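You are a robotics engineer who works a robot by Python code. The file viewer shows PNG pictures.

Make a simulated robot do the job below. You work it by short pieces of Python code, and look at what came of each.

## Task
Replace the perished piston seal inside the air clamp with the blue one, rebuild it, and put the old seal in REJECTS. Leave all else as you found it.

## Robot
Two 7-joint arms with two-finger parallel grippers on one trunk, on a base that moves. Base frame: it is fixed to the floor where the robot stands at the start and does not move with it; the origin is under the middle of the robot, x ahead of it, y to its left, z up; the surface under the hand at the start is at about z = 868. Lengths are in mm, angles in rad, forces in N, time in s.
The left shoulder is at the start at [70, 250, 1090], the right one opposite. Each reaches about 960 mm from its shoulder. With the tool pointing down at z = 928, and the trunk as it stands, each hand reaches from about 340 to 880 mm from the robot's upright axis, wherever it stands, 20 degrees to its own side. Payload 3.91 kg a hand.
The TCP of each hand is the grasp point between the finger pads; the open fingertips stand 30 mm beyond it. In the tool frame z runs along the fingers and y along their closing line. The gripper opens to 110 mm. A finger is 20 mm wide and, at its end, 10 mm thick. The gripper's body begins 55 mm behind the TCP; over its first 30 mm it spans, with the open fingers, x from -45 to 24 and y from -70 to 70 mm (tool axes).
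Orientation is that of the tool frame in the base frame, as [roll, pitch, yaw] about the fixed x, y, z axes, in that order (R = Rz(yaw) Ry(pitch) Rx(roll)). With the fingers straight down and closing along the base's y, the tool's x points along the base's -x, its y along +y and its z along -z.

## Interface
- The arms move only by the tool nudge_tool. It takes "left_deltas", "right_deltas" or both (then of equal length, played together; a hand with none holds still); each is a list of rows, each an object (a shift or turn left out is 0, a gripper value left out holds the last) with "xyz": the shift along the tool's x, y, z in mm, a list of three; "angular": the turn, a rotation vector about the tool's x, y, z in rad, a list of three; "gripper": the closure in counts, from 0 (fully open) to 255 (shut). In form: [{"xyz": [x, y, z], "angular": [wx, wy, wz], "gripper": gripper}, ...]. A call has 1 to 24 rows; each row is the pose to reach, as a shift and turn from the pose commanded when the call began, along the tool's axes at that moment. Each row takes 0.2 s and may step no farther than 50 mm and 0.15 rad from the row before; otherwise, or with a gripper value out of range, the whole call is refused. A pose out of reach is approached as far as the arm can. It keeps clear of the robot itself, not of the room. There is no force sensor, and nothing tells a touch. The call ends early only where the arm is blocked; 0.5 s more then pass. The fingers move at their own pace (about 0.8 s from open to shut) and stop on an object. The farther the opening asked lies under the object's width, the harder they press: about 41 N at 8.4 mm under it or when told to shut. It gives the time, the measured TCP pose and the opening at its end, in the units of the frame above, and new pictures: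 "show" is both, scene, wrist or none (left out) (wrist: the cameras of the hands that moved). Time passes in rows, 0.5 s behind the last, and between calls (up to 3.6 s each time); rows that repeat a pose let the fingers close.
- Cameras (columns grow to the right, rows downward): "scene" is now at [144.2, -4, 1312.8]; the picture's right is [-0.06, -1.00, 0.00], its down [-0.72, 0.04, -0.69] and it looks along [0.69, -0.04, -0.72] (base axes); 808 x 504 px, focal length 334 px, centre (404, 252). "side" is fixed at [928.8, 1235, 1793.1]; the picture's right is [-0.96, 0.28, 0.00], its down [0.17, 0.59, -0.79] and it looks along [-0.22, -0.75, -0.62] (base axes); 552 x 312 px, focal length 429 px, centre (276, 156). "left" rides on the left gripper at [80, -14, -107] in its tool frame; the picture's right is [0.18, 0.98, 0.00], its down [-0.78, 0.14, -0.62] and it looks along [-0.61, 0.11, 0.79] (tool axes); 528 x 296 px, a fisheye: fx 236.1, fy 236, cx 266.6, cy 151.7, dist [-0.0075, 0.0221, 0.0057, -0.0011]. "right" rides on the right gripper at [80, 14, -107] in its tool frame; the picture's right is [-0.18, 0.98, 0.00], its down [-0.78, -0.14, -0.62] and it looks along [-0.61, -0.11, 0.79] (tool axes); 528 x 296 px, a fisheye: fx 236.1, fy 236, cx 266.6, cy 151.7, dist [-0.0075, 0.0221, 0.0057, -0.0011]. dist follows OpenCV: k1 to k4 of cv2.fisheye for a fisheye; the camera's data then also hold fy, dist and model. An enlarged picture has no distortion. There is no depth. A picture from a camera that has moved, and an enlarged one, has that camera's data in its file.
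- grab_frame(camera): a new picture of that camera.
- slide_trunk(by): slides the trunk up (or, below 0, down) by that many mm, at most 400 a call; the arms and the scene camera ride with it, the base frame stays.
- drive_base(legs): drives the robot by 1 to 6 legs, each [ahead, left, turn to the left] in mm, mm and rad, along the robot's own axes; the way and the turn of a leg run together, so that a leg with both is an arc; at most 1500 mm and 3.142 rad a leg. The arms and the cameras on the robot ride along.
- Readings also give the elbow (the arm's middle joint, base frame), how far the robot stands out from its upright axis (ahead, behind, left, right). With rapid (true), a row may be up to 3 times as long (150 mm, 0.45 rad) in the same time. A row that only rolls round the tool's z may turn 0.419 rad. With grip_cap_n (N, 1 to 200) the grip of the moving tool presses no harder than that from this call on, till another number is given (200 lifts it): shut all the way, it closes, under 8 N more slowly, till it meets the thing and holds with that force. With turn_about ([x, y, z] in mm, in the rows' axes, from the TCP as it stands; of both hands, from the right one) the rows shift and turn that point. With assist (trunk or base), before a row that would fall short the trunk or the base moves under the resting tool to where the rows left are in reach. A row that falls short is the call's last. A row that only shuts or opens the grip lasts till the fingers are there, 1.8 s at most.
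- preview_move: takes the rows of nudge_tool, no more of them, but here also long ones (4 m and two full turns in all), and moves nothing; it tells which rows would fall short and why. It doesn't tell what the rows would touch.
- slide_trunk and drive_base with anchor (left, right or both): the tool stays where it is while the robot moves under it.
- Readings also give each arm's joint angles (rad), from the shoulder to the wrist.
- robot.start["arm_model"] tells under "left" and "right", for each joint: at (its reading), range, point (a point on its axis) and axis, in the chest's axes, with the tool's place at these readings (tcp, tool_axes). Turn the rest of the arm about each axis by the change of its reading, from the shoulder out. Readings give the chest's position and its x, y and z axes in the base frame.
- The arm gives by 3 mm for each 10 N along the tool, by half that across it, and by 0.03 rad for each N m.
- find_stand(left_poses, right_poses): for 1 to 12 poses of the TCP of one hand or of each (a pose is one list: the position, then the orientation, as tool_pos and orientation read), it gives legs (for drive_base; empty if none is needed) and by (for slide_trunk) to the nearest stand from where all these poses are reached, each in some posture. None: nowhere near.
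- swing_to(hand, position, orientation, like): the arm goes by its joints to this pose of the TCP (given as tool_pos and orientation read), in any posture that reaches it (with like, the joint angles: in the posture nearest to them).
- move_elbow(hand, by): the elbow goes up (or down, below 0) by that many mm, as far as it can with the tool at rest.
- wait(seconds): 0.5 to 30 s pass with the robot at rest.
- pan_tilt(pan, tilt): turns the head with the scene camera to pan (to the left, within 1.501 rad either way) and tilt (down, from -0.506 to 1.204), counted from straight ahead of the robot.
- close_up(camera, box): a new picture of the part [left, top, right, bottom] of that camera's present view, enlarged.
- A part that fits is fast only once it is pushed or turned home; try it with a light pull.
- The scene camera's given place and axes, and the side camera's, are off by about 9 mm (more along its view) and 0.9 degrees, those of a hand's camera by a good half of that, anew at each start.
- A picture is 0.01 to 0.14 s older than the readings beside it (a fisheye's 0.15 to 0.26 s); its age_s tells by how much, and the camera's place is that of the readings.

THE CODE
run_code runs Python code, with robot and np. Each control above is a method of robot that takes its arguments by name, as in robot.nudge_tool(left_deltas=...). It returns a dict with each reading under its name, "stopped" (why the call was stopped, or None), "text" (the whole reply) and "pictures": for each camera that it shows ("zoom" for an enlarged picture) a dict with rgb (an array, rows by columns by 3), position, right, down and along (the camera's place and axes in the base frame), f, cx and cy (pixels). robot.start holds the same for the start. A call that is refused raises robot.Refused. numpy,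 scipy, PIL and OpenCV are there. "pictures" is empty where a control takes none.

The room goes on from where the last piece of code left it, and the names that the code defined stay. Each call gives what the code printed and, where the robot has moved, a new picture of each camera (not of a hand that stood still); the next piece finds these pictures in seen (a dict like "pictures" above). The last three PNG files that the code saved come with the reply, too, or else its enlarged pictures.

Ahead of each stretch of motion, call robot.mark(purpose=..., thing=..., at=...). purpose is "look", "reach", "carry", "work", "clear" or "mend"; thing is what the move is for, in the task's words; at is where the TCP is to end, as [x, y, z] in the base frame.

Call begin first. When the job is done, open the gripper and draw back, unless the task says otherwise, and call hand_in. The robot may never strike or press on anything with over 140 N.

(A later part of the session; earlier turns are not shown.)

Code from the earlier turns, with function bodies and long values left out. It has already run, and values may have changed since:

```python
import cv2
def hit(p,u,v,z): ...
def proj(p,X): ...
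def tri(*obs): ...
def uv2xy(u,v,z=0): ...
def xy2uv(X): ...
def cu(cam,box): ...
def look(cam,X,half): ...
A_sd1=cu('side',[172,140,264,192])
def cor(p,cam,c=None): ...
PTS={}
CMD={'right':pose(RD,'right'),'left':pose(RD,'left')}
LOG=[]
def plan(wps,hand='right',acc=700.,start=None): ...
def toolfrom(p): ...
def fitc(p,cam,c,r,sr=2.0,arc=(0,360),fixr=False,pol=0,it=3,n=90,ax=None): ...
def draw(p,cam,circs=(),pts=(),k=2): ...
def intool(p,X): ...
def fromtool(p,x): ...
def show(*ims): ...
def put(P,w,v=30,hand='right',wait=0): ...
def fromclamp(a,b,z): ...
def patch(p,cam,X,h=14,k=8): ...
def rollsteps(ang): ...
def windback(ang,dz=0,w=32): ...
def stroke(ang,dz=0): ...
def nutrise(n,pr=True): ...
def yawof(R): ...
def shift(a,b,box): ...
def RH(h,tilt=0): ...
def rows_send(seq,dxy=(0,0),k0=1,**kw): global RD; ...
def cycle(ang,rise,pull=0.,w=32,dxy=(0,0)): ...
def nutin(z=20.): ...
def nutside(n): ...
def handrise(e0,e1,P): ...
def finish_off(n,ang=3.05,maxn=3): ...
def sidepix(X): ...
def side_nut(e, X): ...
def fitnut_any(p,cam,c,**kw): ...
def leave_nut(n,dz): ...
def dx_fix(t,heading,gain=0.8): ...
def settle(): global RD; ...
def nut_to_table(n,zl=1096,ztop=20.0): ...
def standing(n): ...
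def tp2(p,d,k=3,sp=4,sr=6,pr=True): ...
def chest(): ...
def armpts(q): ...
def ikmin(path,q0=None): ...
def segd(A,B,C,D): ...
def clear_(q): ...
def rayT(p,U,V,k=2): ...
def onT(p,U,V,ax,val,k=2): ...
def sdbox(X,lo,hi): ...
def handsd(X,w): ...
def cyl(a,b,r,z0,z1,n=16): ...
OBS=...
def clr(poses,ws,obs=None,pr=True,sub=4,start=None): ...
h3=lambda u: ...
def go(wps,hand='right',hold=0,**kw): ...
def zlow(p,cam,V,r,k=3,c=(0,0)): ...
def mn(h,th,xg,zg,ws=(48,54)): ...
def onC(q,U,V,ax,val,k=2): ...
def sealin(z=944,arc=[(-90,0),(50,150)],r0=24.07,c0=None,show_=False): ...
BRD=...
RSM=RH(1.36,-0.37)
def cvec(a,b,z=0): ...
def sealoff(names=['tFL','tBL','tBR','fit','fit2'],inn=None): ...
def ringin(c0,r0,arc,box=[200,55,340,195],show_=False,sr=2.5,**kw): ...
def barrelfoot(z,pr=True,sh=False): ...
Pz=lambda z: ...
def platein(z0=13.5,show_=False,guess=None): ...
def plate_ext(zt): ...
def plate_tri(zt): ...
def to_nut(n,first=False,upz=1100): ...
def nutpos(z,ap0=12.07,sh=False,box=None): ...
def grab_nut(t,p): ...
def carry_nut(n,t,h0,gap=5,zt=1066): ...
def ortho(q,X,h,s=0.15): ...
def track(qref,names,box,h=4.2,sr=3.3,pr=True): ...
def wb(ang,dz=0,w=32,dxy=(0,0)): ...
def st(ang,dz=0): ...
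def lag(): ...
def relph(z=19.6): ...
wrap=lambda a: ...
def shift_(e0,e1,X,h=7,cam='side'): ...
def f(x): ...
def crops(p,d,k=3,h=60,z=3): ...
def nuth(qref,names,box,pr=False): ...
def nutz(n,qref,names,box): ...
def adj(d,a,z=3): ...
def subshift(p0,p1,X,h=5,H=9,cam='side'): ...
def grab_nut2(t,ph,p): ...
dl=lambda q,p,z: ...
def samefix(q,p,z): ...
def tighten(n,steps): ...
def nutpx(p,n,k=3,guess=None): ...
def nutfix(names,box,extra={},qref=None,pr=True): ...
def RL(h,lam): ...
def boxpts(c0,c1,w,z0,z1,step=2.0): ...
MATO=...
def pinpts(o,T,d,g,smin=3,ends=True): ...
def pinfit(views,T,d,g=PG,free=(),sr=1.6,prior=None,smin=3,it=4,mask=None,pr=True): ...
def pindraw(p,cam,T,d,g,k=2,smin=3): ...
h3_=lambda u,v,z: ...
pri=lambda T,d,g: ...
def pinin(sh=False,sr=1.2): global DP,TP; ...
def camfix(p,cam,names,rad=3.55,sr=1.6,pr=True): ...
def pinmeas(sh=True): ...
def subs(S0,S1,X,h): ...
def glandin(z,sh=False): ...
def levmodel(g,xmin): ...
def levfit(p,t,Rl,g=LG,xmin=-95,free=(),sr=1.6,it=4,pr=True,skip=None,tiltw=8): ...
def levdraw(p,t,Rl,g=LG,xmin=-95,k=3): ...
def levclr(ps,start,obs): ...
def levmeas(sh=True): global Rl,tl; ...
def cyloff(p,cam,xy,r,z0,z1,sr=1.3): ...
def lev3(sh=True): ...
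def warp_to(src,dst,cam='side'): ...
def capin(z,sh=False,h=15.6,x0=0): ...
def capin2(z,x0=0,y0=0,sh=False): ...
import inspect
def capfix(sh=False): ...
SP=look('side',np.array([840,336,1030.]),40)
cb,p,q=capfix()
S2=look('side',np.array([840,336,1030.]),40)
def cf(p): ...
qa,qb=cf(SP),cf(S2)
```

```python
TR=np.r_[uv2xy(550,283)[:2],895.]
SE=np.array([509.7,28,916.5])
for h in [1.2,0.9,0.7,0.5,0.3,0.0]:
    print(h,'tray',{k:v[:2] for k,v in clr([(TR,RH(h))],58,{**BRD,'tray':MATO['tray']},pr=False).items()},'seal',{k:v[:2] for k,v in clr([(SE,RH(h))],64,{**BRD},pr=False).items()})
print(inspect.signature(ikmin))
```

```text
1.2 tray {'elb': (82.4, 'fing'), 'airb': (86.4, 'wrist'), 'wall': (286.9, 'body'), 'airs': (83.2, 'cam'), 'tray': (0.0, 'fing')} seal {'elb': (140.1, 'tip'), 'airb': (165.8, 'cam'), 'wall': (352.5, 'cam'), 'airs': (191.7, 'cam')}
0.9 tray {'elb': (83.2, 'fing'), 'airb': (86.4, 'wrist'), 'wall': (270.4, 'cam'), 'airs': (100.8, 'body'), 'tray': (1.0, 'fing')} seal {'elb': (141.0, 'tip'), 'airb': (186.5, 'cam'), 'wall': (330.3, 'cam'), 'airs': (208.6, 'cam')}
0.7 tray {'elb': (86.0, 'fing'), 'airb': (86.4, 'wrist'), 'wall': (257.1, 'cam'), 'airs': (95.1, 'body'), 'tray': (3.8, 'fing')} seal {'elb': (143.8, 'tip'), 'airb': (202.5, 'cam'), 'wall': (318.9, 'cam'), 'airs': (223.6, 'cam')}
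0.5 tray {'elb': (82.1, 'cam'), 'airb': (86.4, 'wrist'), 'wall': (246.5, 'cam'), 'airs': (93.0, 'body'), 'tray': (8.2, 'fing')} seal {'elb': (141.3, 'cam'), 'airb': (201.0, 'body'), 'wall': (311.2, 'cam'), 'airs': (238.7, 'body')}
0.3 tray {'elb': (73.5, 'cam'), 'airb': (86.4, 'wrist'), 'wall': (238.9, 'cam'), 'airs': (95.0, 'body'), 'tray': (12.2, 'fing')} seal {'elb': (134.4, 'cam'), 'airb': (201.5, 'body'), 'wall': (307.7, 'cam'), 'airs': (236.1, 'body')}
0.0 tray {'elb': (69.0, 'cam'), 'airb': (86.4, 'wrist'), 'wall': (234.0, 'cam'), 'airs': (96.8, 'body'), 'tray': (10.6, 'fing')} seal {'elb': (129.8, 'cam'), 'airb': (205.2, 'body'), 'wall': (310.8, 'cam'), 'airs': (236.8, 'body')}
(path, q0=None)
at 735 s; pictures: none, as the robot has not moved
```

```python
RS=RH(0.2)
OBS['cap']=np.array([[840+13*np.cos(a),336.3+13*np.sin(a),z] for a in np.linspace(0,6.28,24) for z in (1045,1058.5)])
A=np.r_[CMD['right'][0][:2],1075.0];R=CMD['right'][1]
wps=[dict(P=A+[0,0,48],b=25,v=160),dict(P=np.array([690,190,1110.]),R=RH(0.8),b=100,w=66),dict(P=np.array([509.7,28,985.]),R=RS,b=40),dict(P=np.array([509.7,28,934.]),v=140)]
ps,gs=plan(wps,start=(A,R));print(len(ps))
clr(ps,[40]*4+[66]*(len(ps)-4),{**OBS,**BRD,**MATO},start=(A,R))
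for P_,R_ in ps: print(P_.round(0),round(yawof(R_),2),end=' ')
print();print(gs)
print(ikmin(ps+[(np.array([509.7,28,916.]),RS),(np.array([550,100,960.]),RS),(TR,RS)]))
```

```text
15
{'rod': (14.0, 'tip', 0), 'fork': (48.6, 'tip', 4), 'tFL': (40.9, 'tip', 0), 'tBL': (41.0, 'tip', 0), 'tFR': (40.9, 'tip', 0), 'tBR': (40.8, 'tip', 0), 'plate': (59.1, 'tip', 0), 'gpin': (21.7, 'tip', 0), 'lever': (9.5, 'tip', 0), 'cap': (6.9, 'tip', 0), 'elb': (74.3, 'tip', 5), 'airb': (109.4, 'body', 7), 'wall': (84.8, 'body', 0), 'airs': (136.5, 'fing', 7), 'rail': (46.7, 'tip', 14), 'rail2': (38.0, 'tip', 14), 'tray': (53.5, 'tip', 14), 'old': (14.2, 'tip', 14)}
[ 840.  336. 1087.] 1.2 [ 835.  331. 1117.] 1.19 [ 806.  303. 1120.] 1.11 [ 774.  272. 1117.] 1.02 [ 743.  242. 1114.] 0.94 [ 712.  212. 1107.] 0.85 [ 681.  183. 1096.] 0.76 [ 650.  155. 1081.] 0.67 [ 621.  128. 1062.] 0.57 [ 592.  102. 1042.] 0.47 [ 563.   76. 1022.] 0.38 [ 534.   50. 1002.] 0.28 [514.  32. 975.] 0.22 [510.  28. 946.] 0.2 [510.  28. 934.] 0.2 
[None, 102, 102, 102, 102, 102, 102, 102, 102, 102, 102, 102, 102, 102, 102]
[array([ 1.43,  0.36, -1.67,  1.31, -1.66,  1.39, -0.35]), array([ 1.47,  0.39, -1.66,  1.36, -1.63,  1.43, -0.32]), array([ 1.48,  0.5 , -1.66,  1.5 , -1.64,  1.43, -0.21]), array([ 1.47,  0.6 , -1.67,  1.63, -1.66,  1.42, -0.1 ]), array([ 1.47,  0.71, -1.68,  1.74, -1.68,  1.41, -0.01]), array([ 1.45,  0.82, -1.69,  1.84, -1.7 ,  1.4 ,  0.08]), array([ 1.43,  0.92, -1.7 ,  1.92, -1.74,  1.38,  0.16]), array([ 1.4 ,  1.02, -1.72,  1.99, -1.77,  1.34,  0.23]), array([ 1.37,  1.11, -1.74,  2.04, -1.82,  1.3 ,  0.29]), array([ 1.32,  1.2 , -1.76,  2.08, -1.87,  1.25,  0.35]), array([ 1.28,  1.28, -1.79,  2.1 , -1.91,  1.19,  0.4 ]), array([ 1.24,  1.36, -1.82,  2.1 , -1.95,  1.12,  0.45]), array([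 1.18,  1.39, -1.85,  2.08, -2.  ,  1.04,  0.49]), array([ 1.14,  1.36, -1.88,  2.03, -2.04,  0.98,  0.51]), array([ 1.12,  1.34, -1.89,  2.  , -2.05,  0.95,  0.52]), array([ 1.1 ,  1.32, -1.9 ,  1.97, -2.07,  0.92,  0.53]), array([ 1.17,  1.2 , -1.85,  2.06, -2.05,  1.09,  0.69]), array([ 1.09,  0.93, -1.84,  1.86, -2.09,  1.05,  0.8 ])]
at 735 s; pictures: none, as the robot has not moved
```

```python
robot.mark(purpose='clear',thing='black cap',at=[float(A[0]),float(A[1]),1120.])
put(A,40,v=30)
robot.mark(purpose='reach',thing='old seal',at=[509.7,28,916.])
go(wps);settle()
p=cu('right',[190,30,350,190])
c,r_,qq=fitc(p,'right',np.array([509.7,28,892.5]),24.07,sr=4,arc=(100,300));print(c.round(2),r_,qq)
show(draw(p,'right',[(c,r_)],k=2))
```

```text
t 735.9 rows 2 meas [ 839.8  338.1 1073.5] m-c [ 0.1  2.  -1.5] rot mrad [-4.  2.  3.] w 40.1 q [ 1.42  0.36 -1.68  1.32 -1.67  1.38 -0.34] 
t 739.5 rows 15 meas [510.4  28.6 931. ] m-c [ 0.7  0.6 -3. ] rot mrad [ 1. -1.  1.] w 65.8 q [ 1.08  1.34 -1.85  2.   -2.06  0.95  0.52] 
[509.56  28.31 892.5 ] 23.96027483438354 0.94
at 740 s; pictures: scene, right, side, v275.png
```

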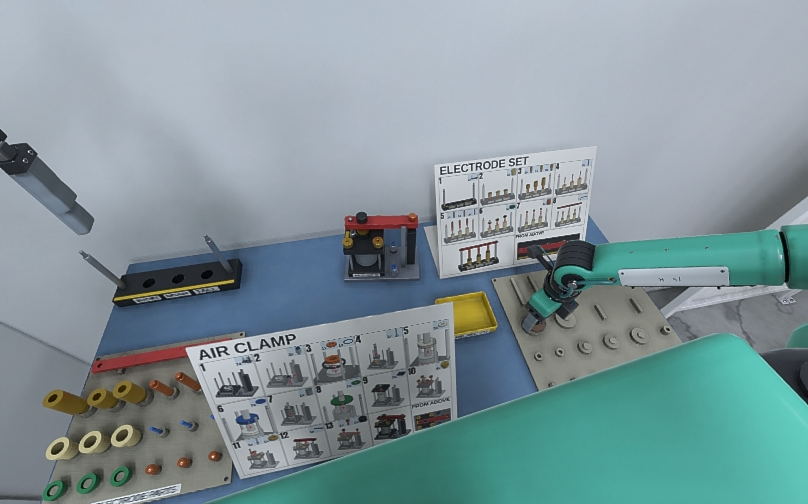

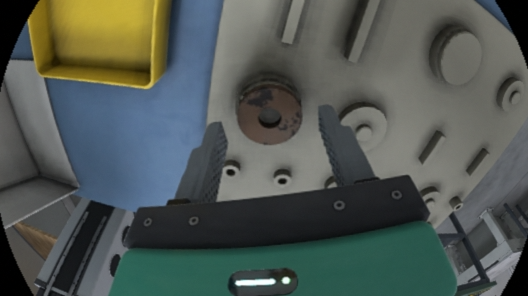

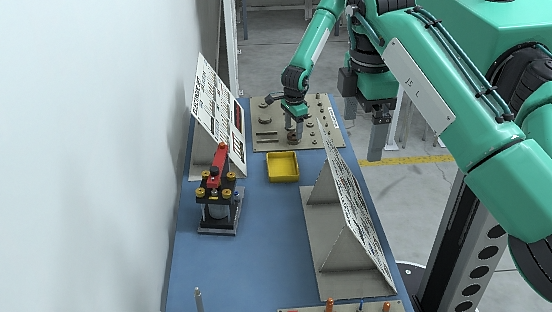

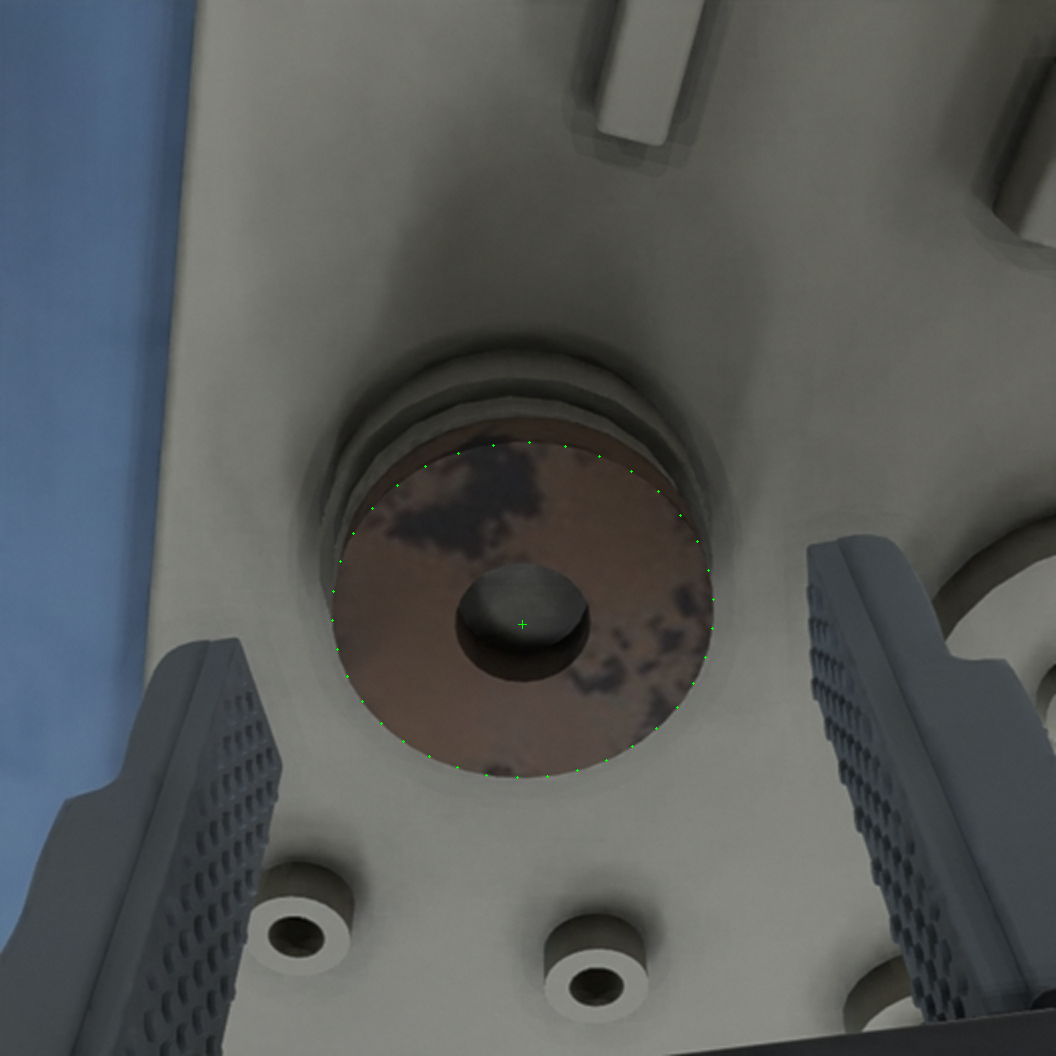

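```python
o=np.array(cor(p,'right')['position']);X=o+(c-o)*24.07/r_
ts=intool(p,X);print('seal top in tool',ts.round(2),'tool',toolfrom(p)[0].round(2),'cmd',CMD['right'][0])
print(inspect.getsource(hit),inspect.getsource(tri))
pt=cu('right',[10,0,190,110]);sd=look('side',np.array([595,166,875.]),40)
rim=[uv2xy(u,v)+[0,0,889] for u,v in [(500,226),(596,226),(596,345),(500,345)]]
fl=[uv2xy(u,v)+[0,0,863] for u,v in [(504,230),(592,230),(592,341),(504,341)]]
show(draw(pt,'right',pts=rim+fl,k=2),draw(sd,'side',pts=rim+fl,k=2))
```

```text
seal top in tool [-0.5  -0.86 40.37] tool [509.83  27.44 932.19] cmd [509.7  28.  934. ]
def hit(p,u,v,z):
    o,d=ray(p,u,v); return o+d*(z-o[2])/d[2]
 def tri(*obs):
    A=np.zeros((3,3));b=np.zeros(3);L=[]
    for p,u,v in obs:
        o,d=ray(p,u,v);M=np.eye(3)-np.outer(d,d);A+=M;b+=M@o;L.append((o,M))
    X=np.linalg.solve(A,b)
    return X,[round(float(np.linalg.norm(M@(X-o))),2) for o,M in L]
at 740 s; pictures: v276.png, v277.png
```

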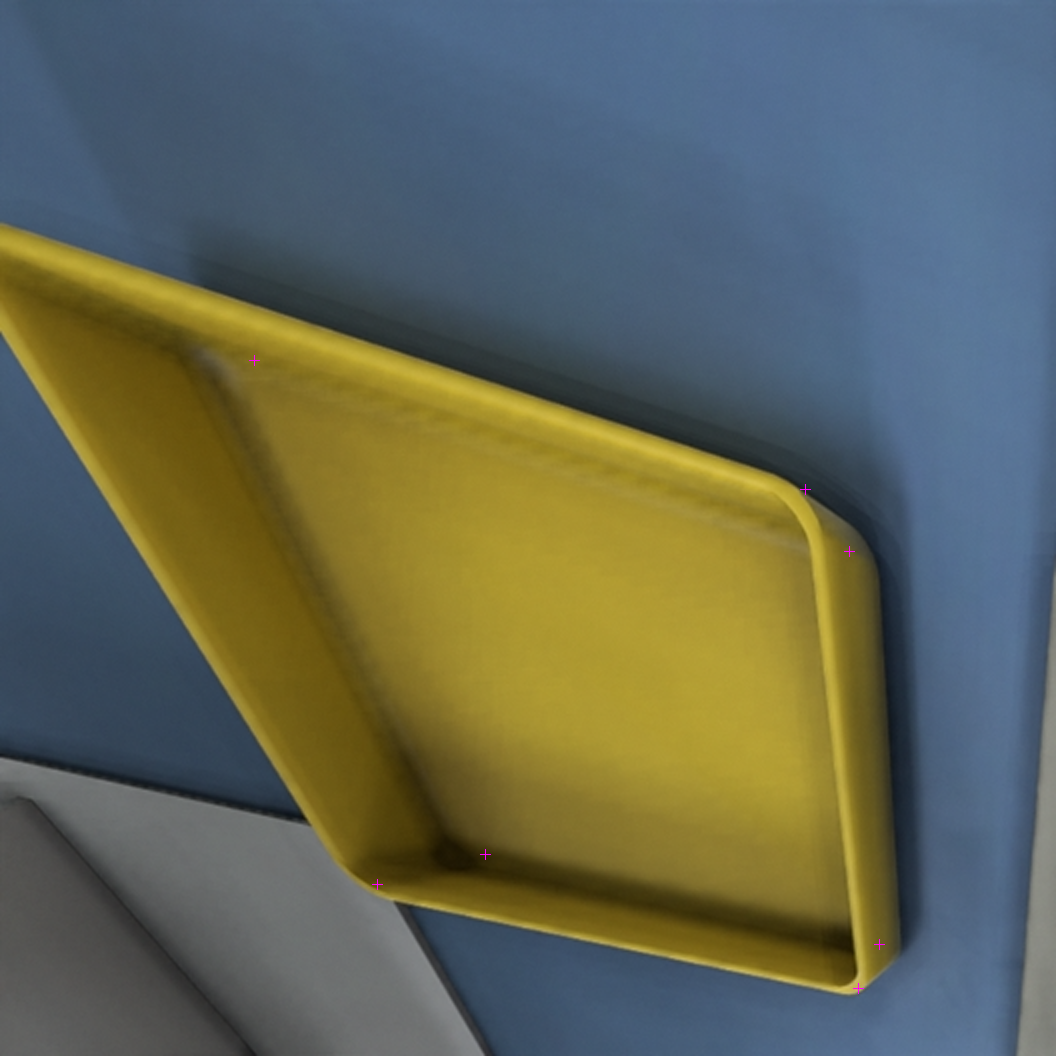

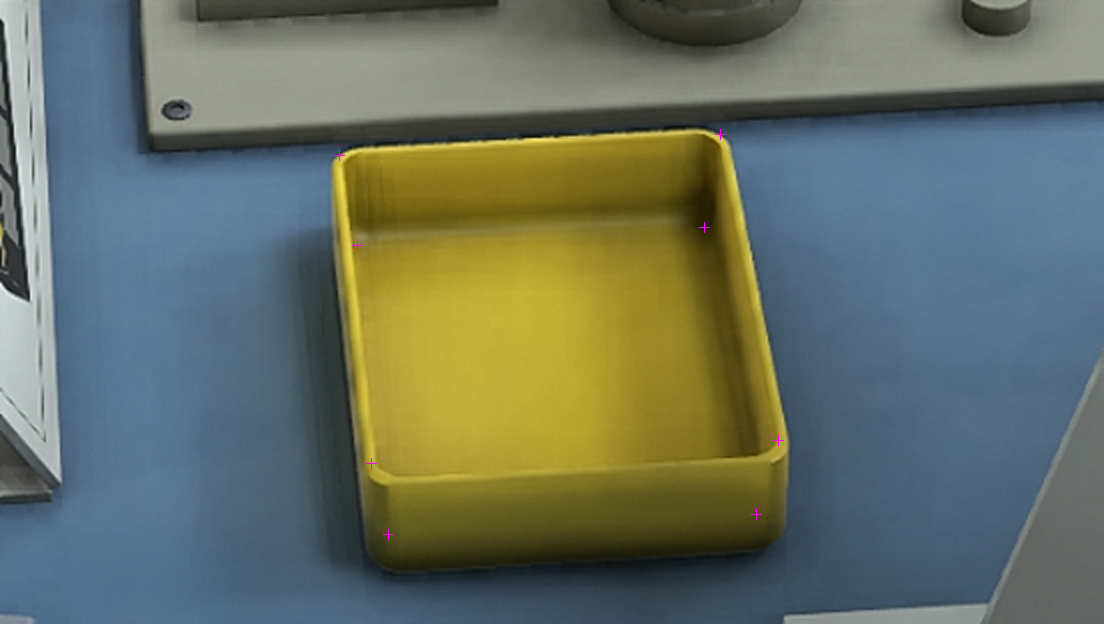

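```python
Pg=CMD['right'][0]+RS@np.array([-0.3,-0.8,16.2])
put(Pg,0,v=70);settle()
p=cu('right',[200,50,340,190])
c,r_,qq=fitc(p,'right',fromtool(p,[0,0,23.8]),24.07,sr=3,arc=[(140,240),(-30,50)])
o=np.array(cor(p,'right')['position']);X=o+(c-o)*24.07/r_
ts=intool(p,X);print('seal top in tool',ts.round(2),intool(p,c).round(2),r_,qq,'tool',toolfrom(p)[0].round(2),'cmd',CMD['right'][0])
show(draw(p,'right',[(c,r_)],k=2))
```

```text
t 742.3 rows 3 meas [509.8  30.2 916.3] m-c [ 0.6  1.5 -1.5] rot mrad [1. 1. 1.] w 46.6 q [ 1.09  1.31 -1.9   1.97 -2.07  0.92  0.54] 
seal top in tool [ 0.65 -0.03 24.88] [ 1.33  0.06 23.8 ] 23.87731307601243 1.0 tool [511.15  28.68 916.3 ] cmd [509.25  28.72 917.8 ]
at 743 s; pictures: scene, right, side, v278.png
```

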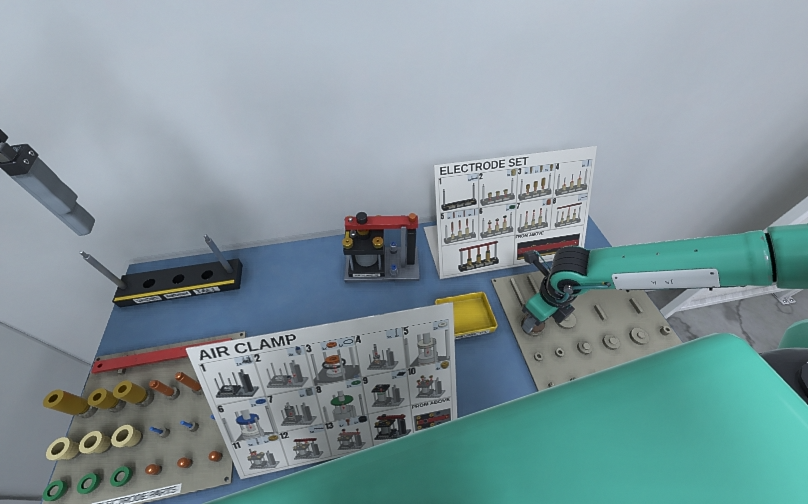

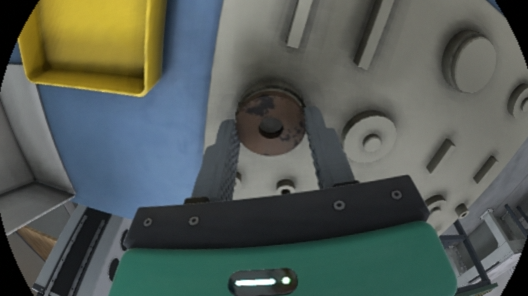

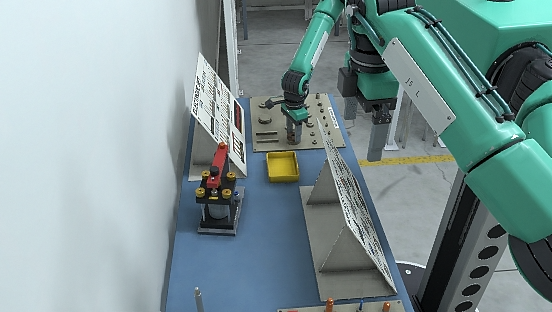

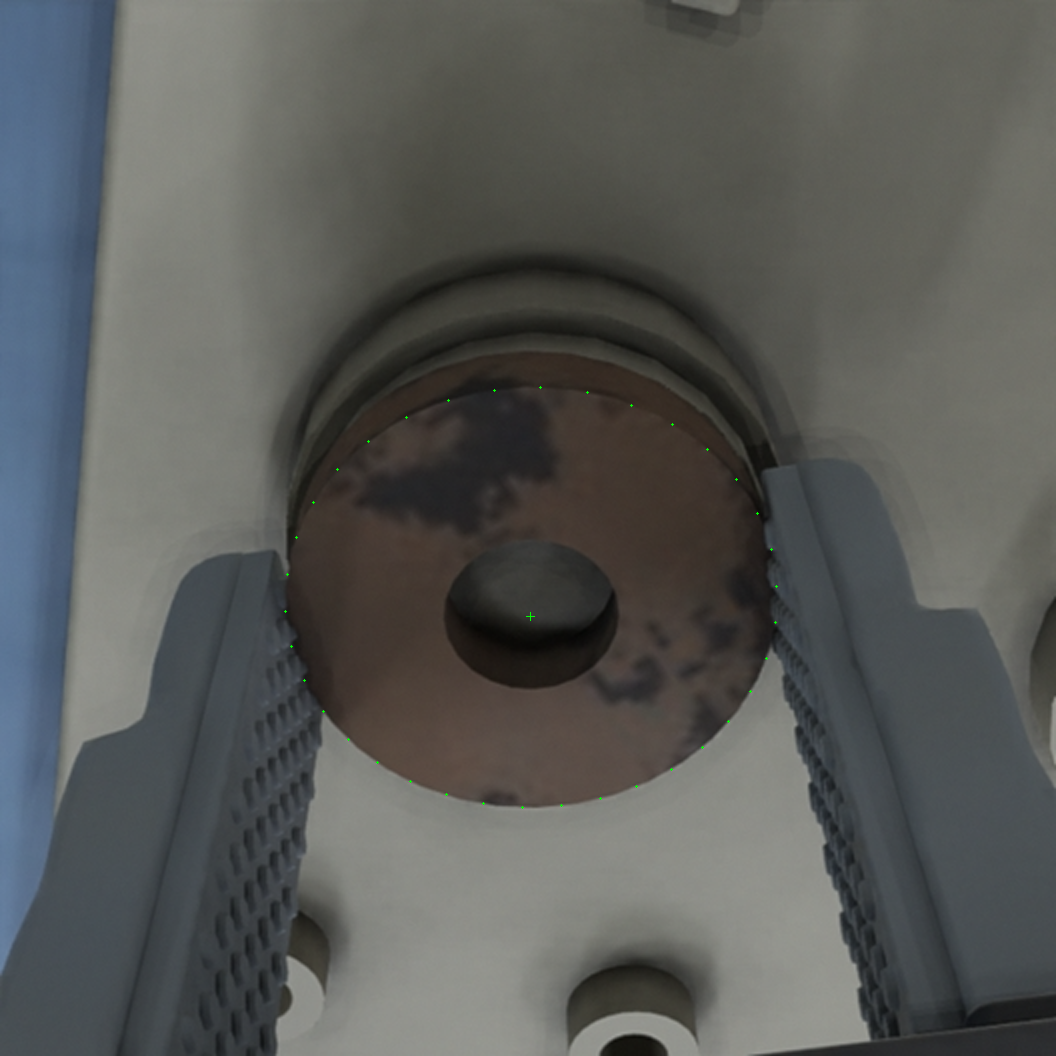

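```python
TC=np.r_[uv2xy(547,289)[:2],899.5]
A=CMD['right'][0]
wps=[dict(P=A+[0,0,32],b=22,v=140),dict(P=np.r_[TC[:2],952],b=22,v=180),dict(P=TC,v=90)]
ps,gs=plan(wps);print(len(ps));clr(ps,47,{**BRD,'tray':MATO['tray']},start=CMD['right'])
print([tuple(np.r_[np.round(xy2uv(P_[:2]))[:2],round(P_[2]-33.3)]) for P_,R_ in ps] if False else [np.round(P_) for P_,R_ in ps])
robot.mark(purpose='carry',thing='old seal',at=[float(TC[0]),float(TC[1]),897.])
go(wps);settle()
p2=cu('right',[150,10,390,230]);sd=look('side',np.array([595,166,875.]),40);sc=look('scene',np.array([595,166,875.]),50)
```

```text
9
{'elb': (75.8, 'cam', 8), 'airb': (79.8, 'wrist', 6), 'wall': (239.3, 'cam', 8), 'airs': (90.7, 'body', 8), 'tray': (15.9, 'fing', 8)}
[array([509.,  29., 931.]), array([520.,  46., 950.]), array([538.,  76., 951.]), array([556., 106., 951.]), array([574., 136., 951.]), array([591., 164., 948.]), array([595., 170., 929.]), array([595., 170., 911.]), array([595., 170., 900.])]
t 745.7 rows 9 meas [596.1 170.1 897.6] m-c [ 1.2  0.3 -1.9] rot mrad [-3. -1.  3.] w 46.6 q [ 1.08  0.93 -1.83  1.87 -2.11  1.07  0.82]
at 746 s; pictures: scene, right, side, 1674_zoom.png, 1676_zoom.png, 1678_zoom.png
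```

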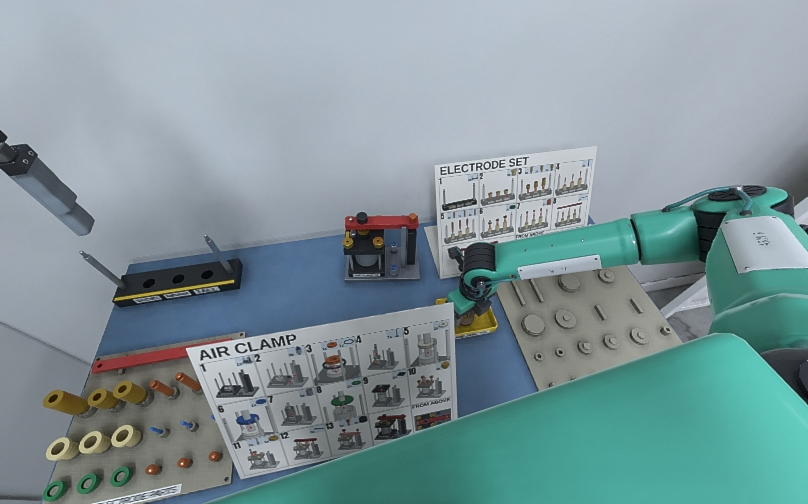

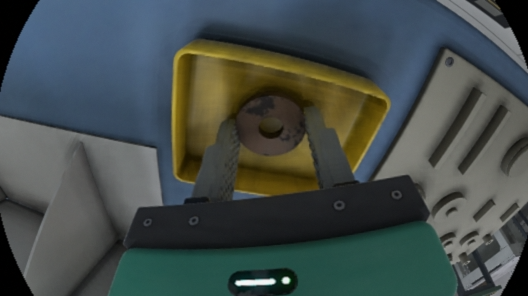

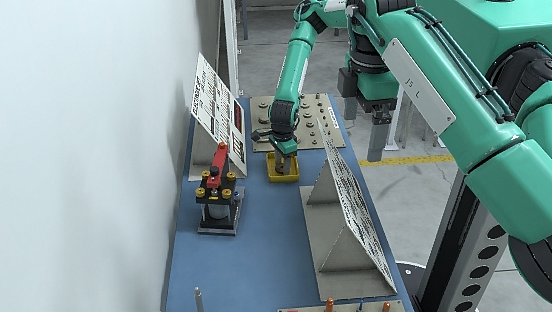

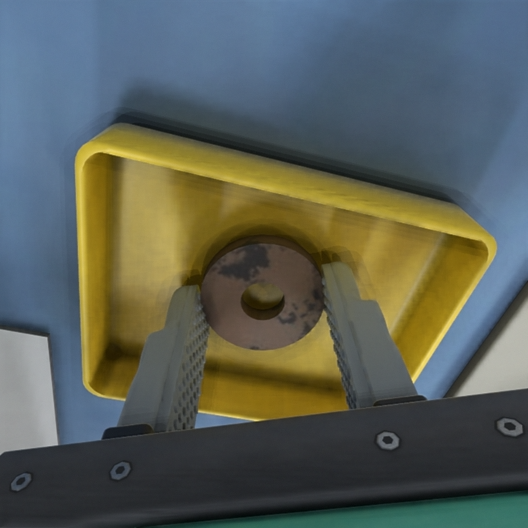

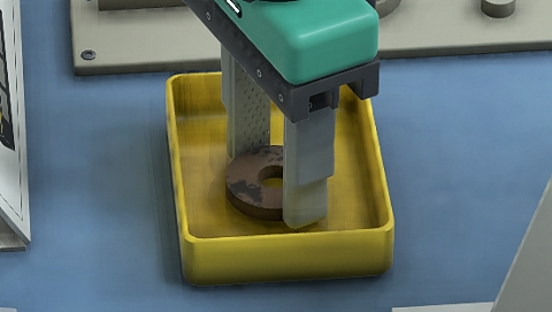

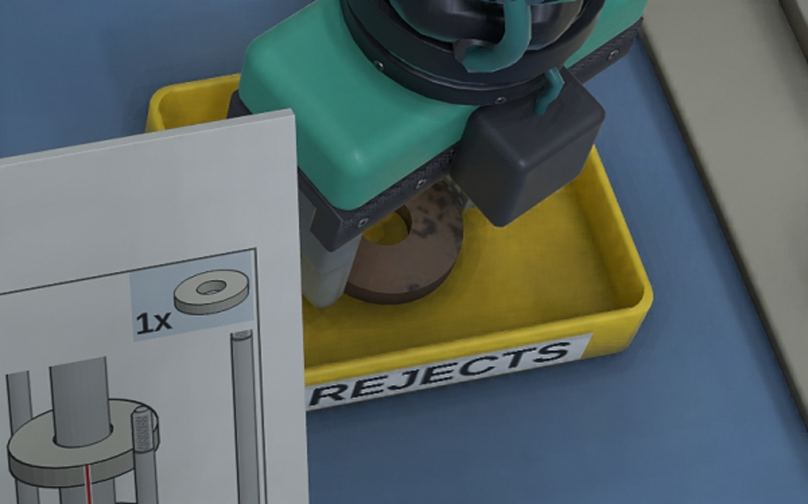

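```python
Pd=CMD['right'][0]+[0,0,-2.5]
put(Pd,60,v=25)
END=np.array([540,40,1070.])
wps=[dict(P=Pd+[0,0,75],b=35,v=160),dict(P=END,w=90)]
ps,gs=plan(wps);o=clr(ps,[60]*3+[90]*(len(ps)-3),{**BRD,'tray':MATO['tray']},start=CMD['right']);print(gs,[np.round(P_) for P_,R_ in ps])
assert min(v[0] for v in o.values())>6
robot.mark(purpose='clear',thing='old seal',at=[float(x) for x in END])
go(wps);settle()
F1=look('side',np.array([825,300,960.]),110);F2=look('scene',np.array([825,300,970.]),110);F3=look('scene',np.array([590,160,875.]),70)
```

```text
t 746.9 rows 2 meas [595.9 171.2 896. ] m-c [ 1.   1.4 -1. ] rot mrad [-3. -1.  3.] w 59.9 q [ 1.08  0.92 -1.83  1.87 -2.11  1.07  0.82] 
{'elb': (76.0, 'cam', 0), 'airb': (78.2, 'body', 2), 'wall': (239.3, 'cam', 1), 'airs': (90.7, 'body', 0), 'tray': (10.4, 'fing', 0)}
[None, None, 46, 46, 46, 46, 46, 46] [array([595., 170., 908.]), array([595., 170., 937.]), array([592., 164., 967.]), array([582., 139., 996.]), array([ 568.,  107., 1020.]), array([ 555.,   74., 1044.]), array([ 544.,   49., 1063.]), array([ 540.,   40., 1070.])]
t 749.1 rows 8 meas [ 539.7   39.7 1068.6] m-c [-0.3 -0.3 -1.4] rot mrad [-3. -1.  3.] w 89.8 q [ 1.3   1.44 -1.71  2.16 -1.84  1.26  0.46]
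at 750 s; pictures: scene, right, side, 1685_zoom.png, 1687_zoom.png, 1689_zoom.png
```

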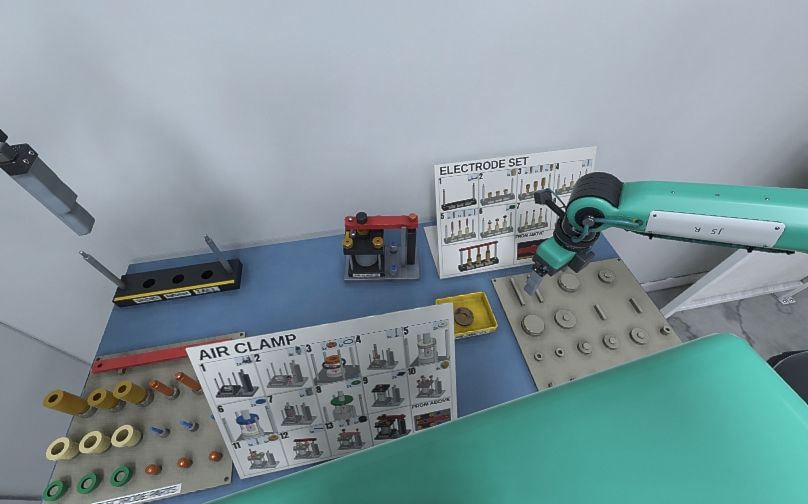

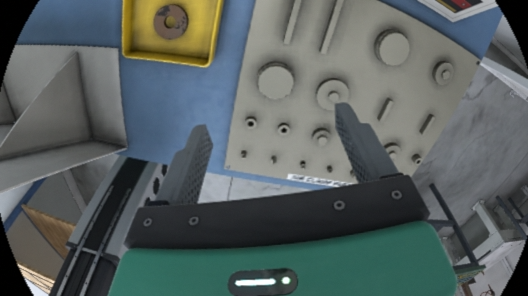

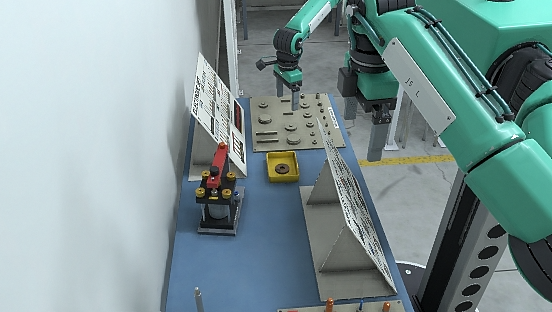

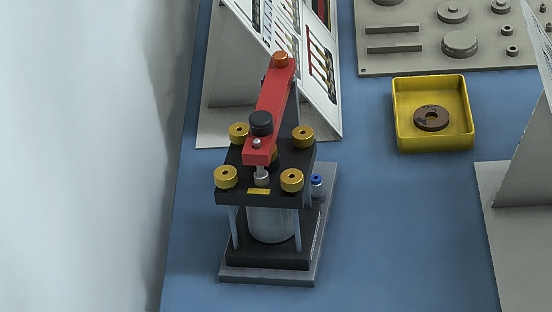

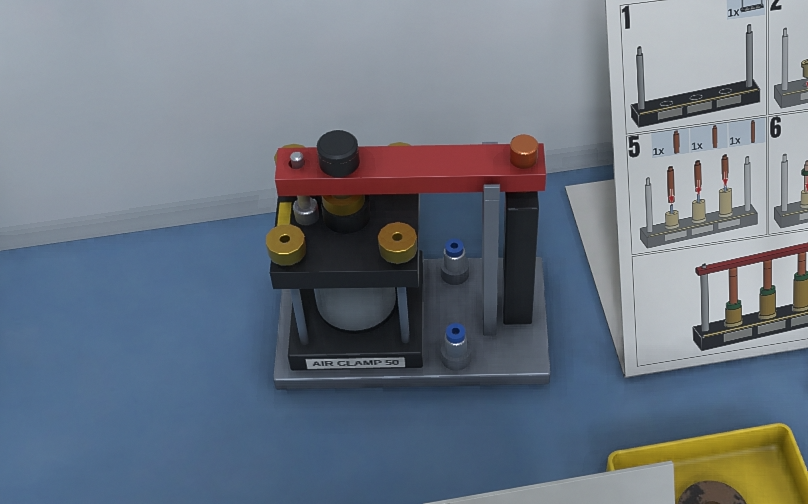

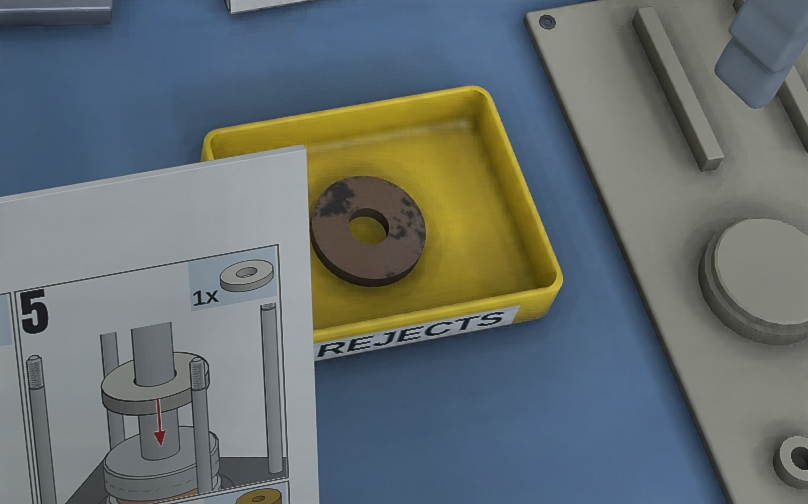

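```python
from PIL import Image
s0=robot.start['pictures']['side']['rgb'];s1=robot.grab_frame(camera='side')['pictures']['side']['rgb']
im=np.concatenate([cv2.resize(s0,None,fx=2,fy=2,interpolation=cv2.INTER_CUBIC),cv2.resize(s1,None,fx=2,fy=2,interpolation=cv2.INTER_CUBIC)],0)
Image.fromarray(im).save('final_cmp.png')
cands=[]
for k,v in list(globals().items()):
    if isinstance(v,dict) and 'rgb' in v and 'position' in v and np.linalg.norm(np.array(v['position'])-[928.8,1235,1793.1])<30 and v['f']>1000:
        try:
            uv=proj(cor(v,'side'),PTS['cap'])[0]
            if 10<uv[0]<v['rgb'].shape[1]-10 and 10<uv[1]<v['rgb'].shape[0]-10: cands.append((k,round(v['f'])))
        except Exception as e: pass
print(cands)
M=look('side',np.array([470,-90,875.]),150)
```

```text
[('z2', 1274), ('e', 2572), ('S2', 2957), ('A_sd', 1337), ('A_sd1', 2572), ('E6', 2572), ('e6', 2572), ('E6b', 2572), ('e6b', 2572), ('F1', 1075), ('Q1', 1690), ('Q3', 2572), ('SP', 2957), ('qs', 2957), ('SG', 2572), ('SB3', 2572), ('SS0', 2572), ('SS1', 2572), ('SS2', 2572), ('SS3', 2572), ('SS4', 2572), ('SS5', 2572), ('SS6', 2572), ('SS7', 2572), ('ps_', 2957), ('SP1', 2572), ('SP2', 2572), ('NS0', 2572), ('SP4', 2572), ('qb', 2957), ('ex', 2572), ('eq', 2572), ('qa', 2957)]
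at 750 s; pictures: final_cmp.png
```

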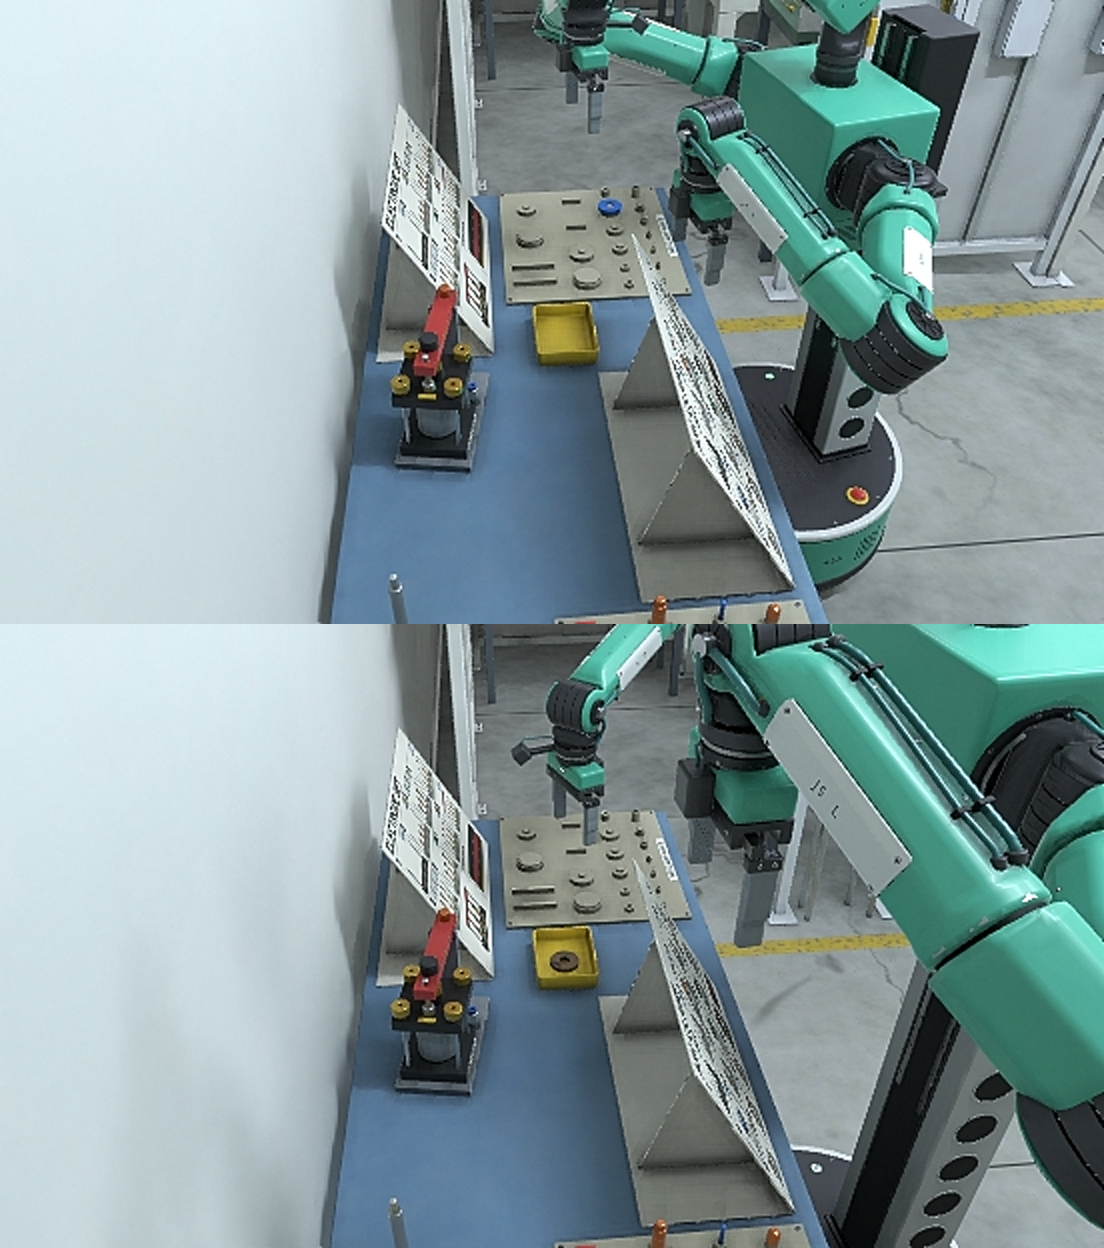

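```python
N=look('side',np.array([830,300,1020.]),46)
def crop(pp,X,h=60):
    return patch(pp,'side',X,h=h)
for nm in ['z2','A_sd','A_sd1']:
    pp=globals()[nm]
    out=[]
    for n,X in dict(cap=PTS['cap'],op=PTS['op'],gp=PTS['gp'],nFL=PTS['nFL2'],nBL=PTS['nBL2'],nFR=PTS['nFR2'],nBR=PTS['nBR2']).items():
        try: out.append((n,tuple(float(x) for x in subshift(pp,N,np.array(X,float)))))
        except Exception as e: out.append((n,'x'))
    print(nm,out)
Image.fromarray(np.concatenate([A_sd1['rgb'],N['rgb']],0)).resize((1104,1248),Image.BICUBIC).save('final_cmp2.png')
```

```text
z2 [('cap', (3.6600000858306885, 3.49, 0.34)), ('op', (2.0999999046325684, -4.37, 0.83)), ('gp', (4.0, -0.15, 0.61)), ('nFL', (-2.3499999046325684, 2.13, 0.48)), ('nBL', (-2.5399999618530273, 2.03, 0.47)), ('nFR', (-2.7100000381469727, 1.36, 0.5)), ('nBR', (-2.3399999141693115, 1.82, 0.49))]
A_sd [('cap', (-0.3199999928474426, 2.98, 0.27)), ('op', (2.240000009536743, -3.64, 0.9)), ('gp', (4.0, 0.05, 0.64)), ('nFL', (-1.9600000381469727, 2.03, 0.49)), ('nBL', (-2.119999885559082, 2.06, 0.45)), ('nFR', (-1.9700000286102295, 1.73, 0.52)), ('nBR', (-2.869999885559082, 1.03, 0.5))]
A_sd1 [('cap', (-1.6299999952316284, 1.03, 0.26)), ('op', (-2.140000104904175, -2.17, 0.3)), ('gp', (0.7200000286102295, 0.74, 0.93)), ('nFL', (1.4199999570846558, 2.42, 0.72)), ('nBL', (0.03999999910593033, 0.16, 0.92)), ('nFR', (0.05999999865889549, 0.06, 0.93)), ('nBR', (0.5799999833106995, 0.21, 0.93))]
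at 750 s; pictures: final_cmp2.png
```

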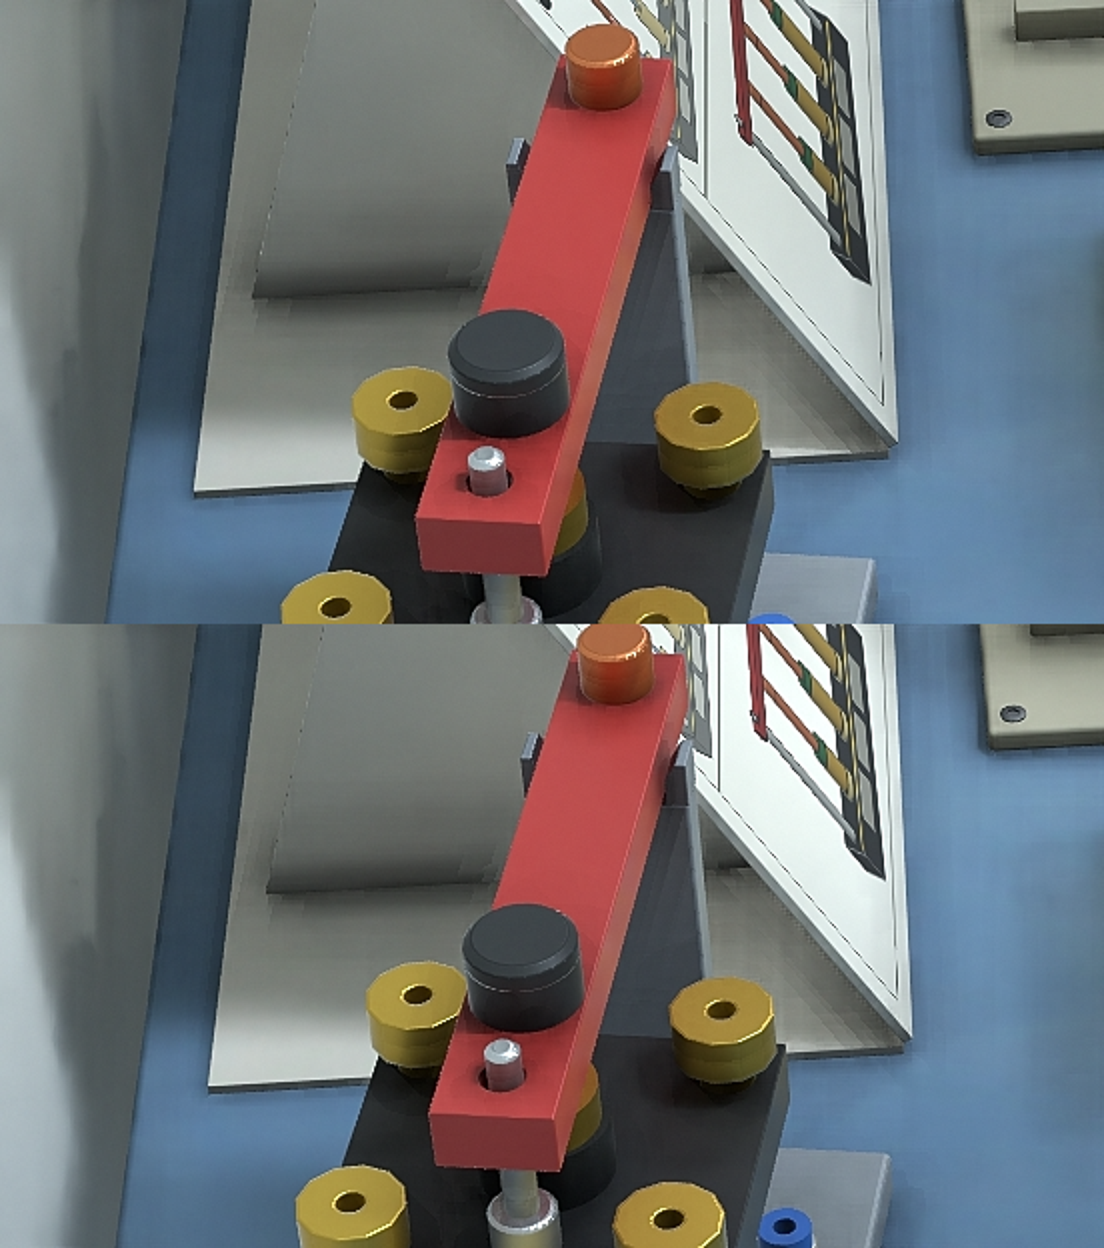

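```python
a=cv2.resize(A_sd1['rgb'],None,fx=2,fy=2,interpolation=cv2.INTER_CUBIC).astype(np.float32);b=cv2.resize(N['rgb'],None,fx=2,fy=2,interpolation=cv2.INTER_CUBIC).astype(np.float32)
print('px per mm of height',2*(proj(cor(N,'side'),PTS['cap'])[0]-proj(cor(N,'side'),PTS['cap']+[0,0,1])[0]).round(2))
for n,(x0,y0,x1,y1) in dict(fork_fixed=(650,135,700,215),cap=(440,300,580,440),orange=(560,55,650,118),gpin=(462,440,515,480),leverend=(410,505,555,580),nBR=(345,360,440,475),nFR=(650,375,770,495),gland=(560,465,610,570)).items():
    m=cv2.matchTemplate(b,a[y0:y1,x0:x1],cv2.TM_CCOEFF_NORMED);_,mx,_,(i,j)=cv2.minMaxLoc(m)
    sp=lambda l,c,r:0.5*(l-r)/(l-2*c+r)
    print(n,round(i+sp(*m[j,i-1:i+2])-x0,1),round(j+sp(*m[j-1:j+2,i])-y0,1),round(mx,2))
```

```text
px per mm of height [0.42 3.46]
fork_fixed 14.3 -29.1 0.96
cap 14.3 -29.8 0.98
orange 11.9 -30.0 0.96
gpin 16.0 -31.1 0.97
leverend 13.7 -28.6 0.97
nBR 14.3 -29.1 0.97
nFR 14.5 -28.9 0.97
gland 13.7 -29.0 0.96
at 750 s; pictures: none, as the robot has not moved
```

Request:
hand_in()

```text
Handed in.
```

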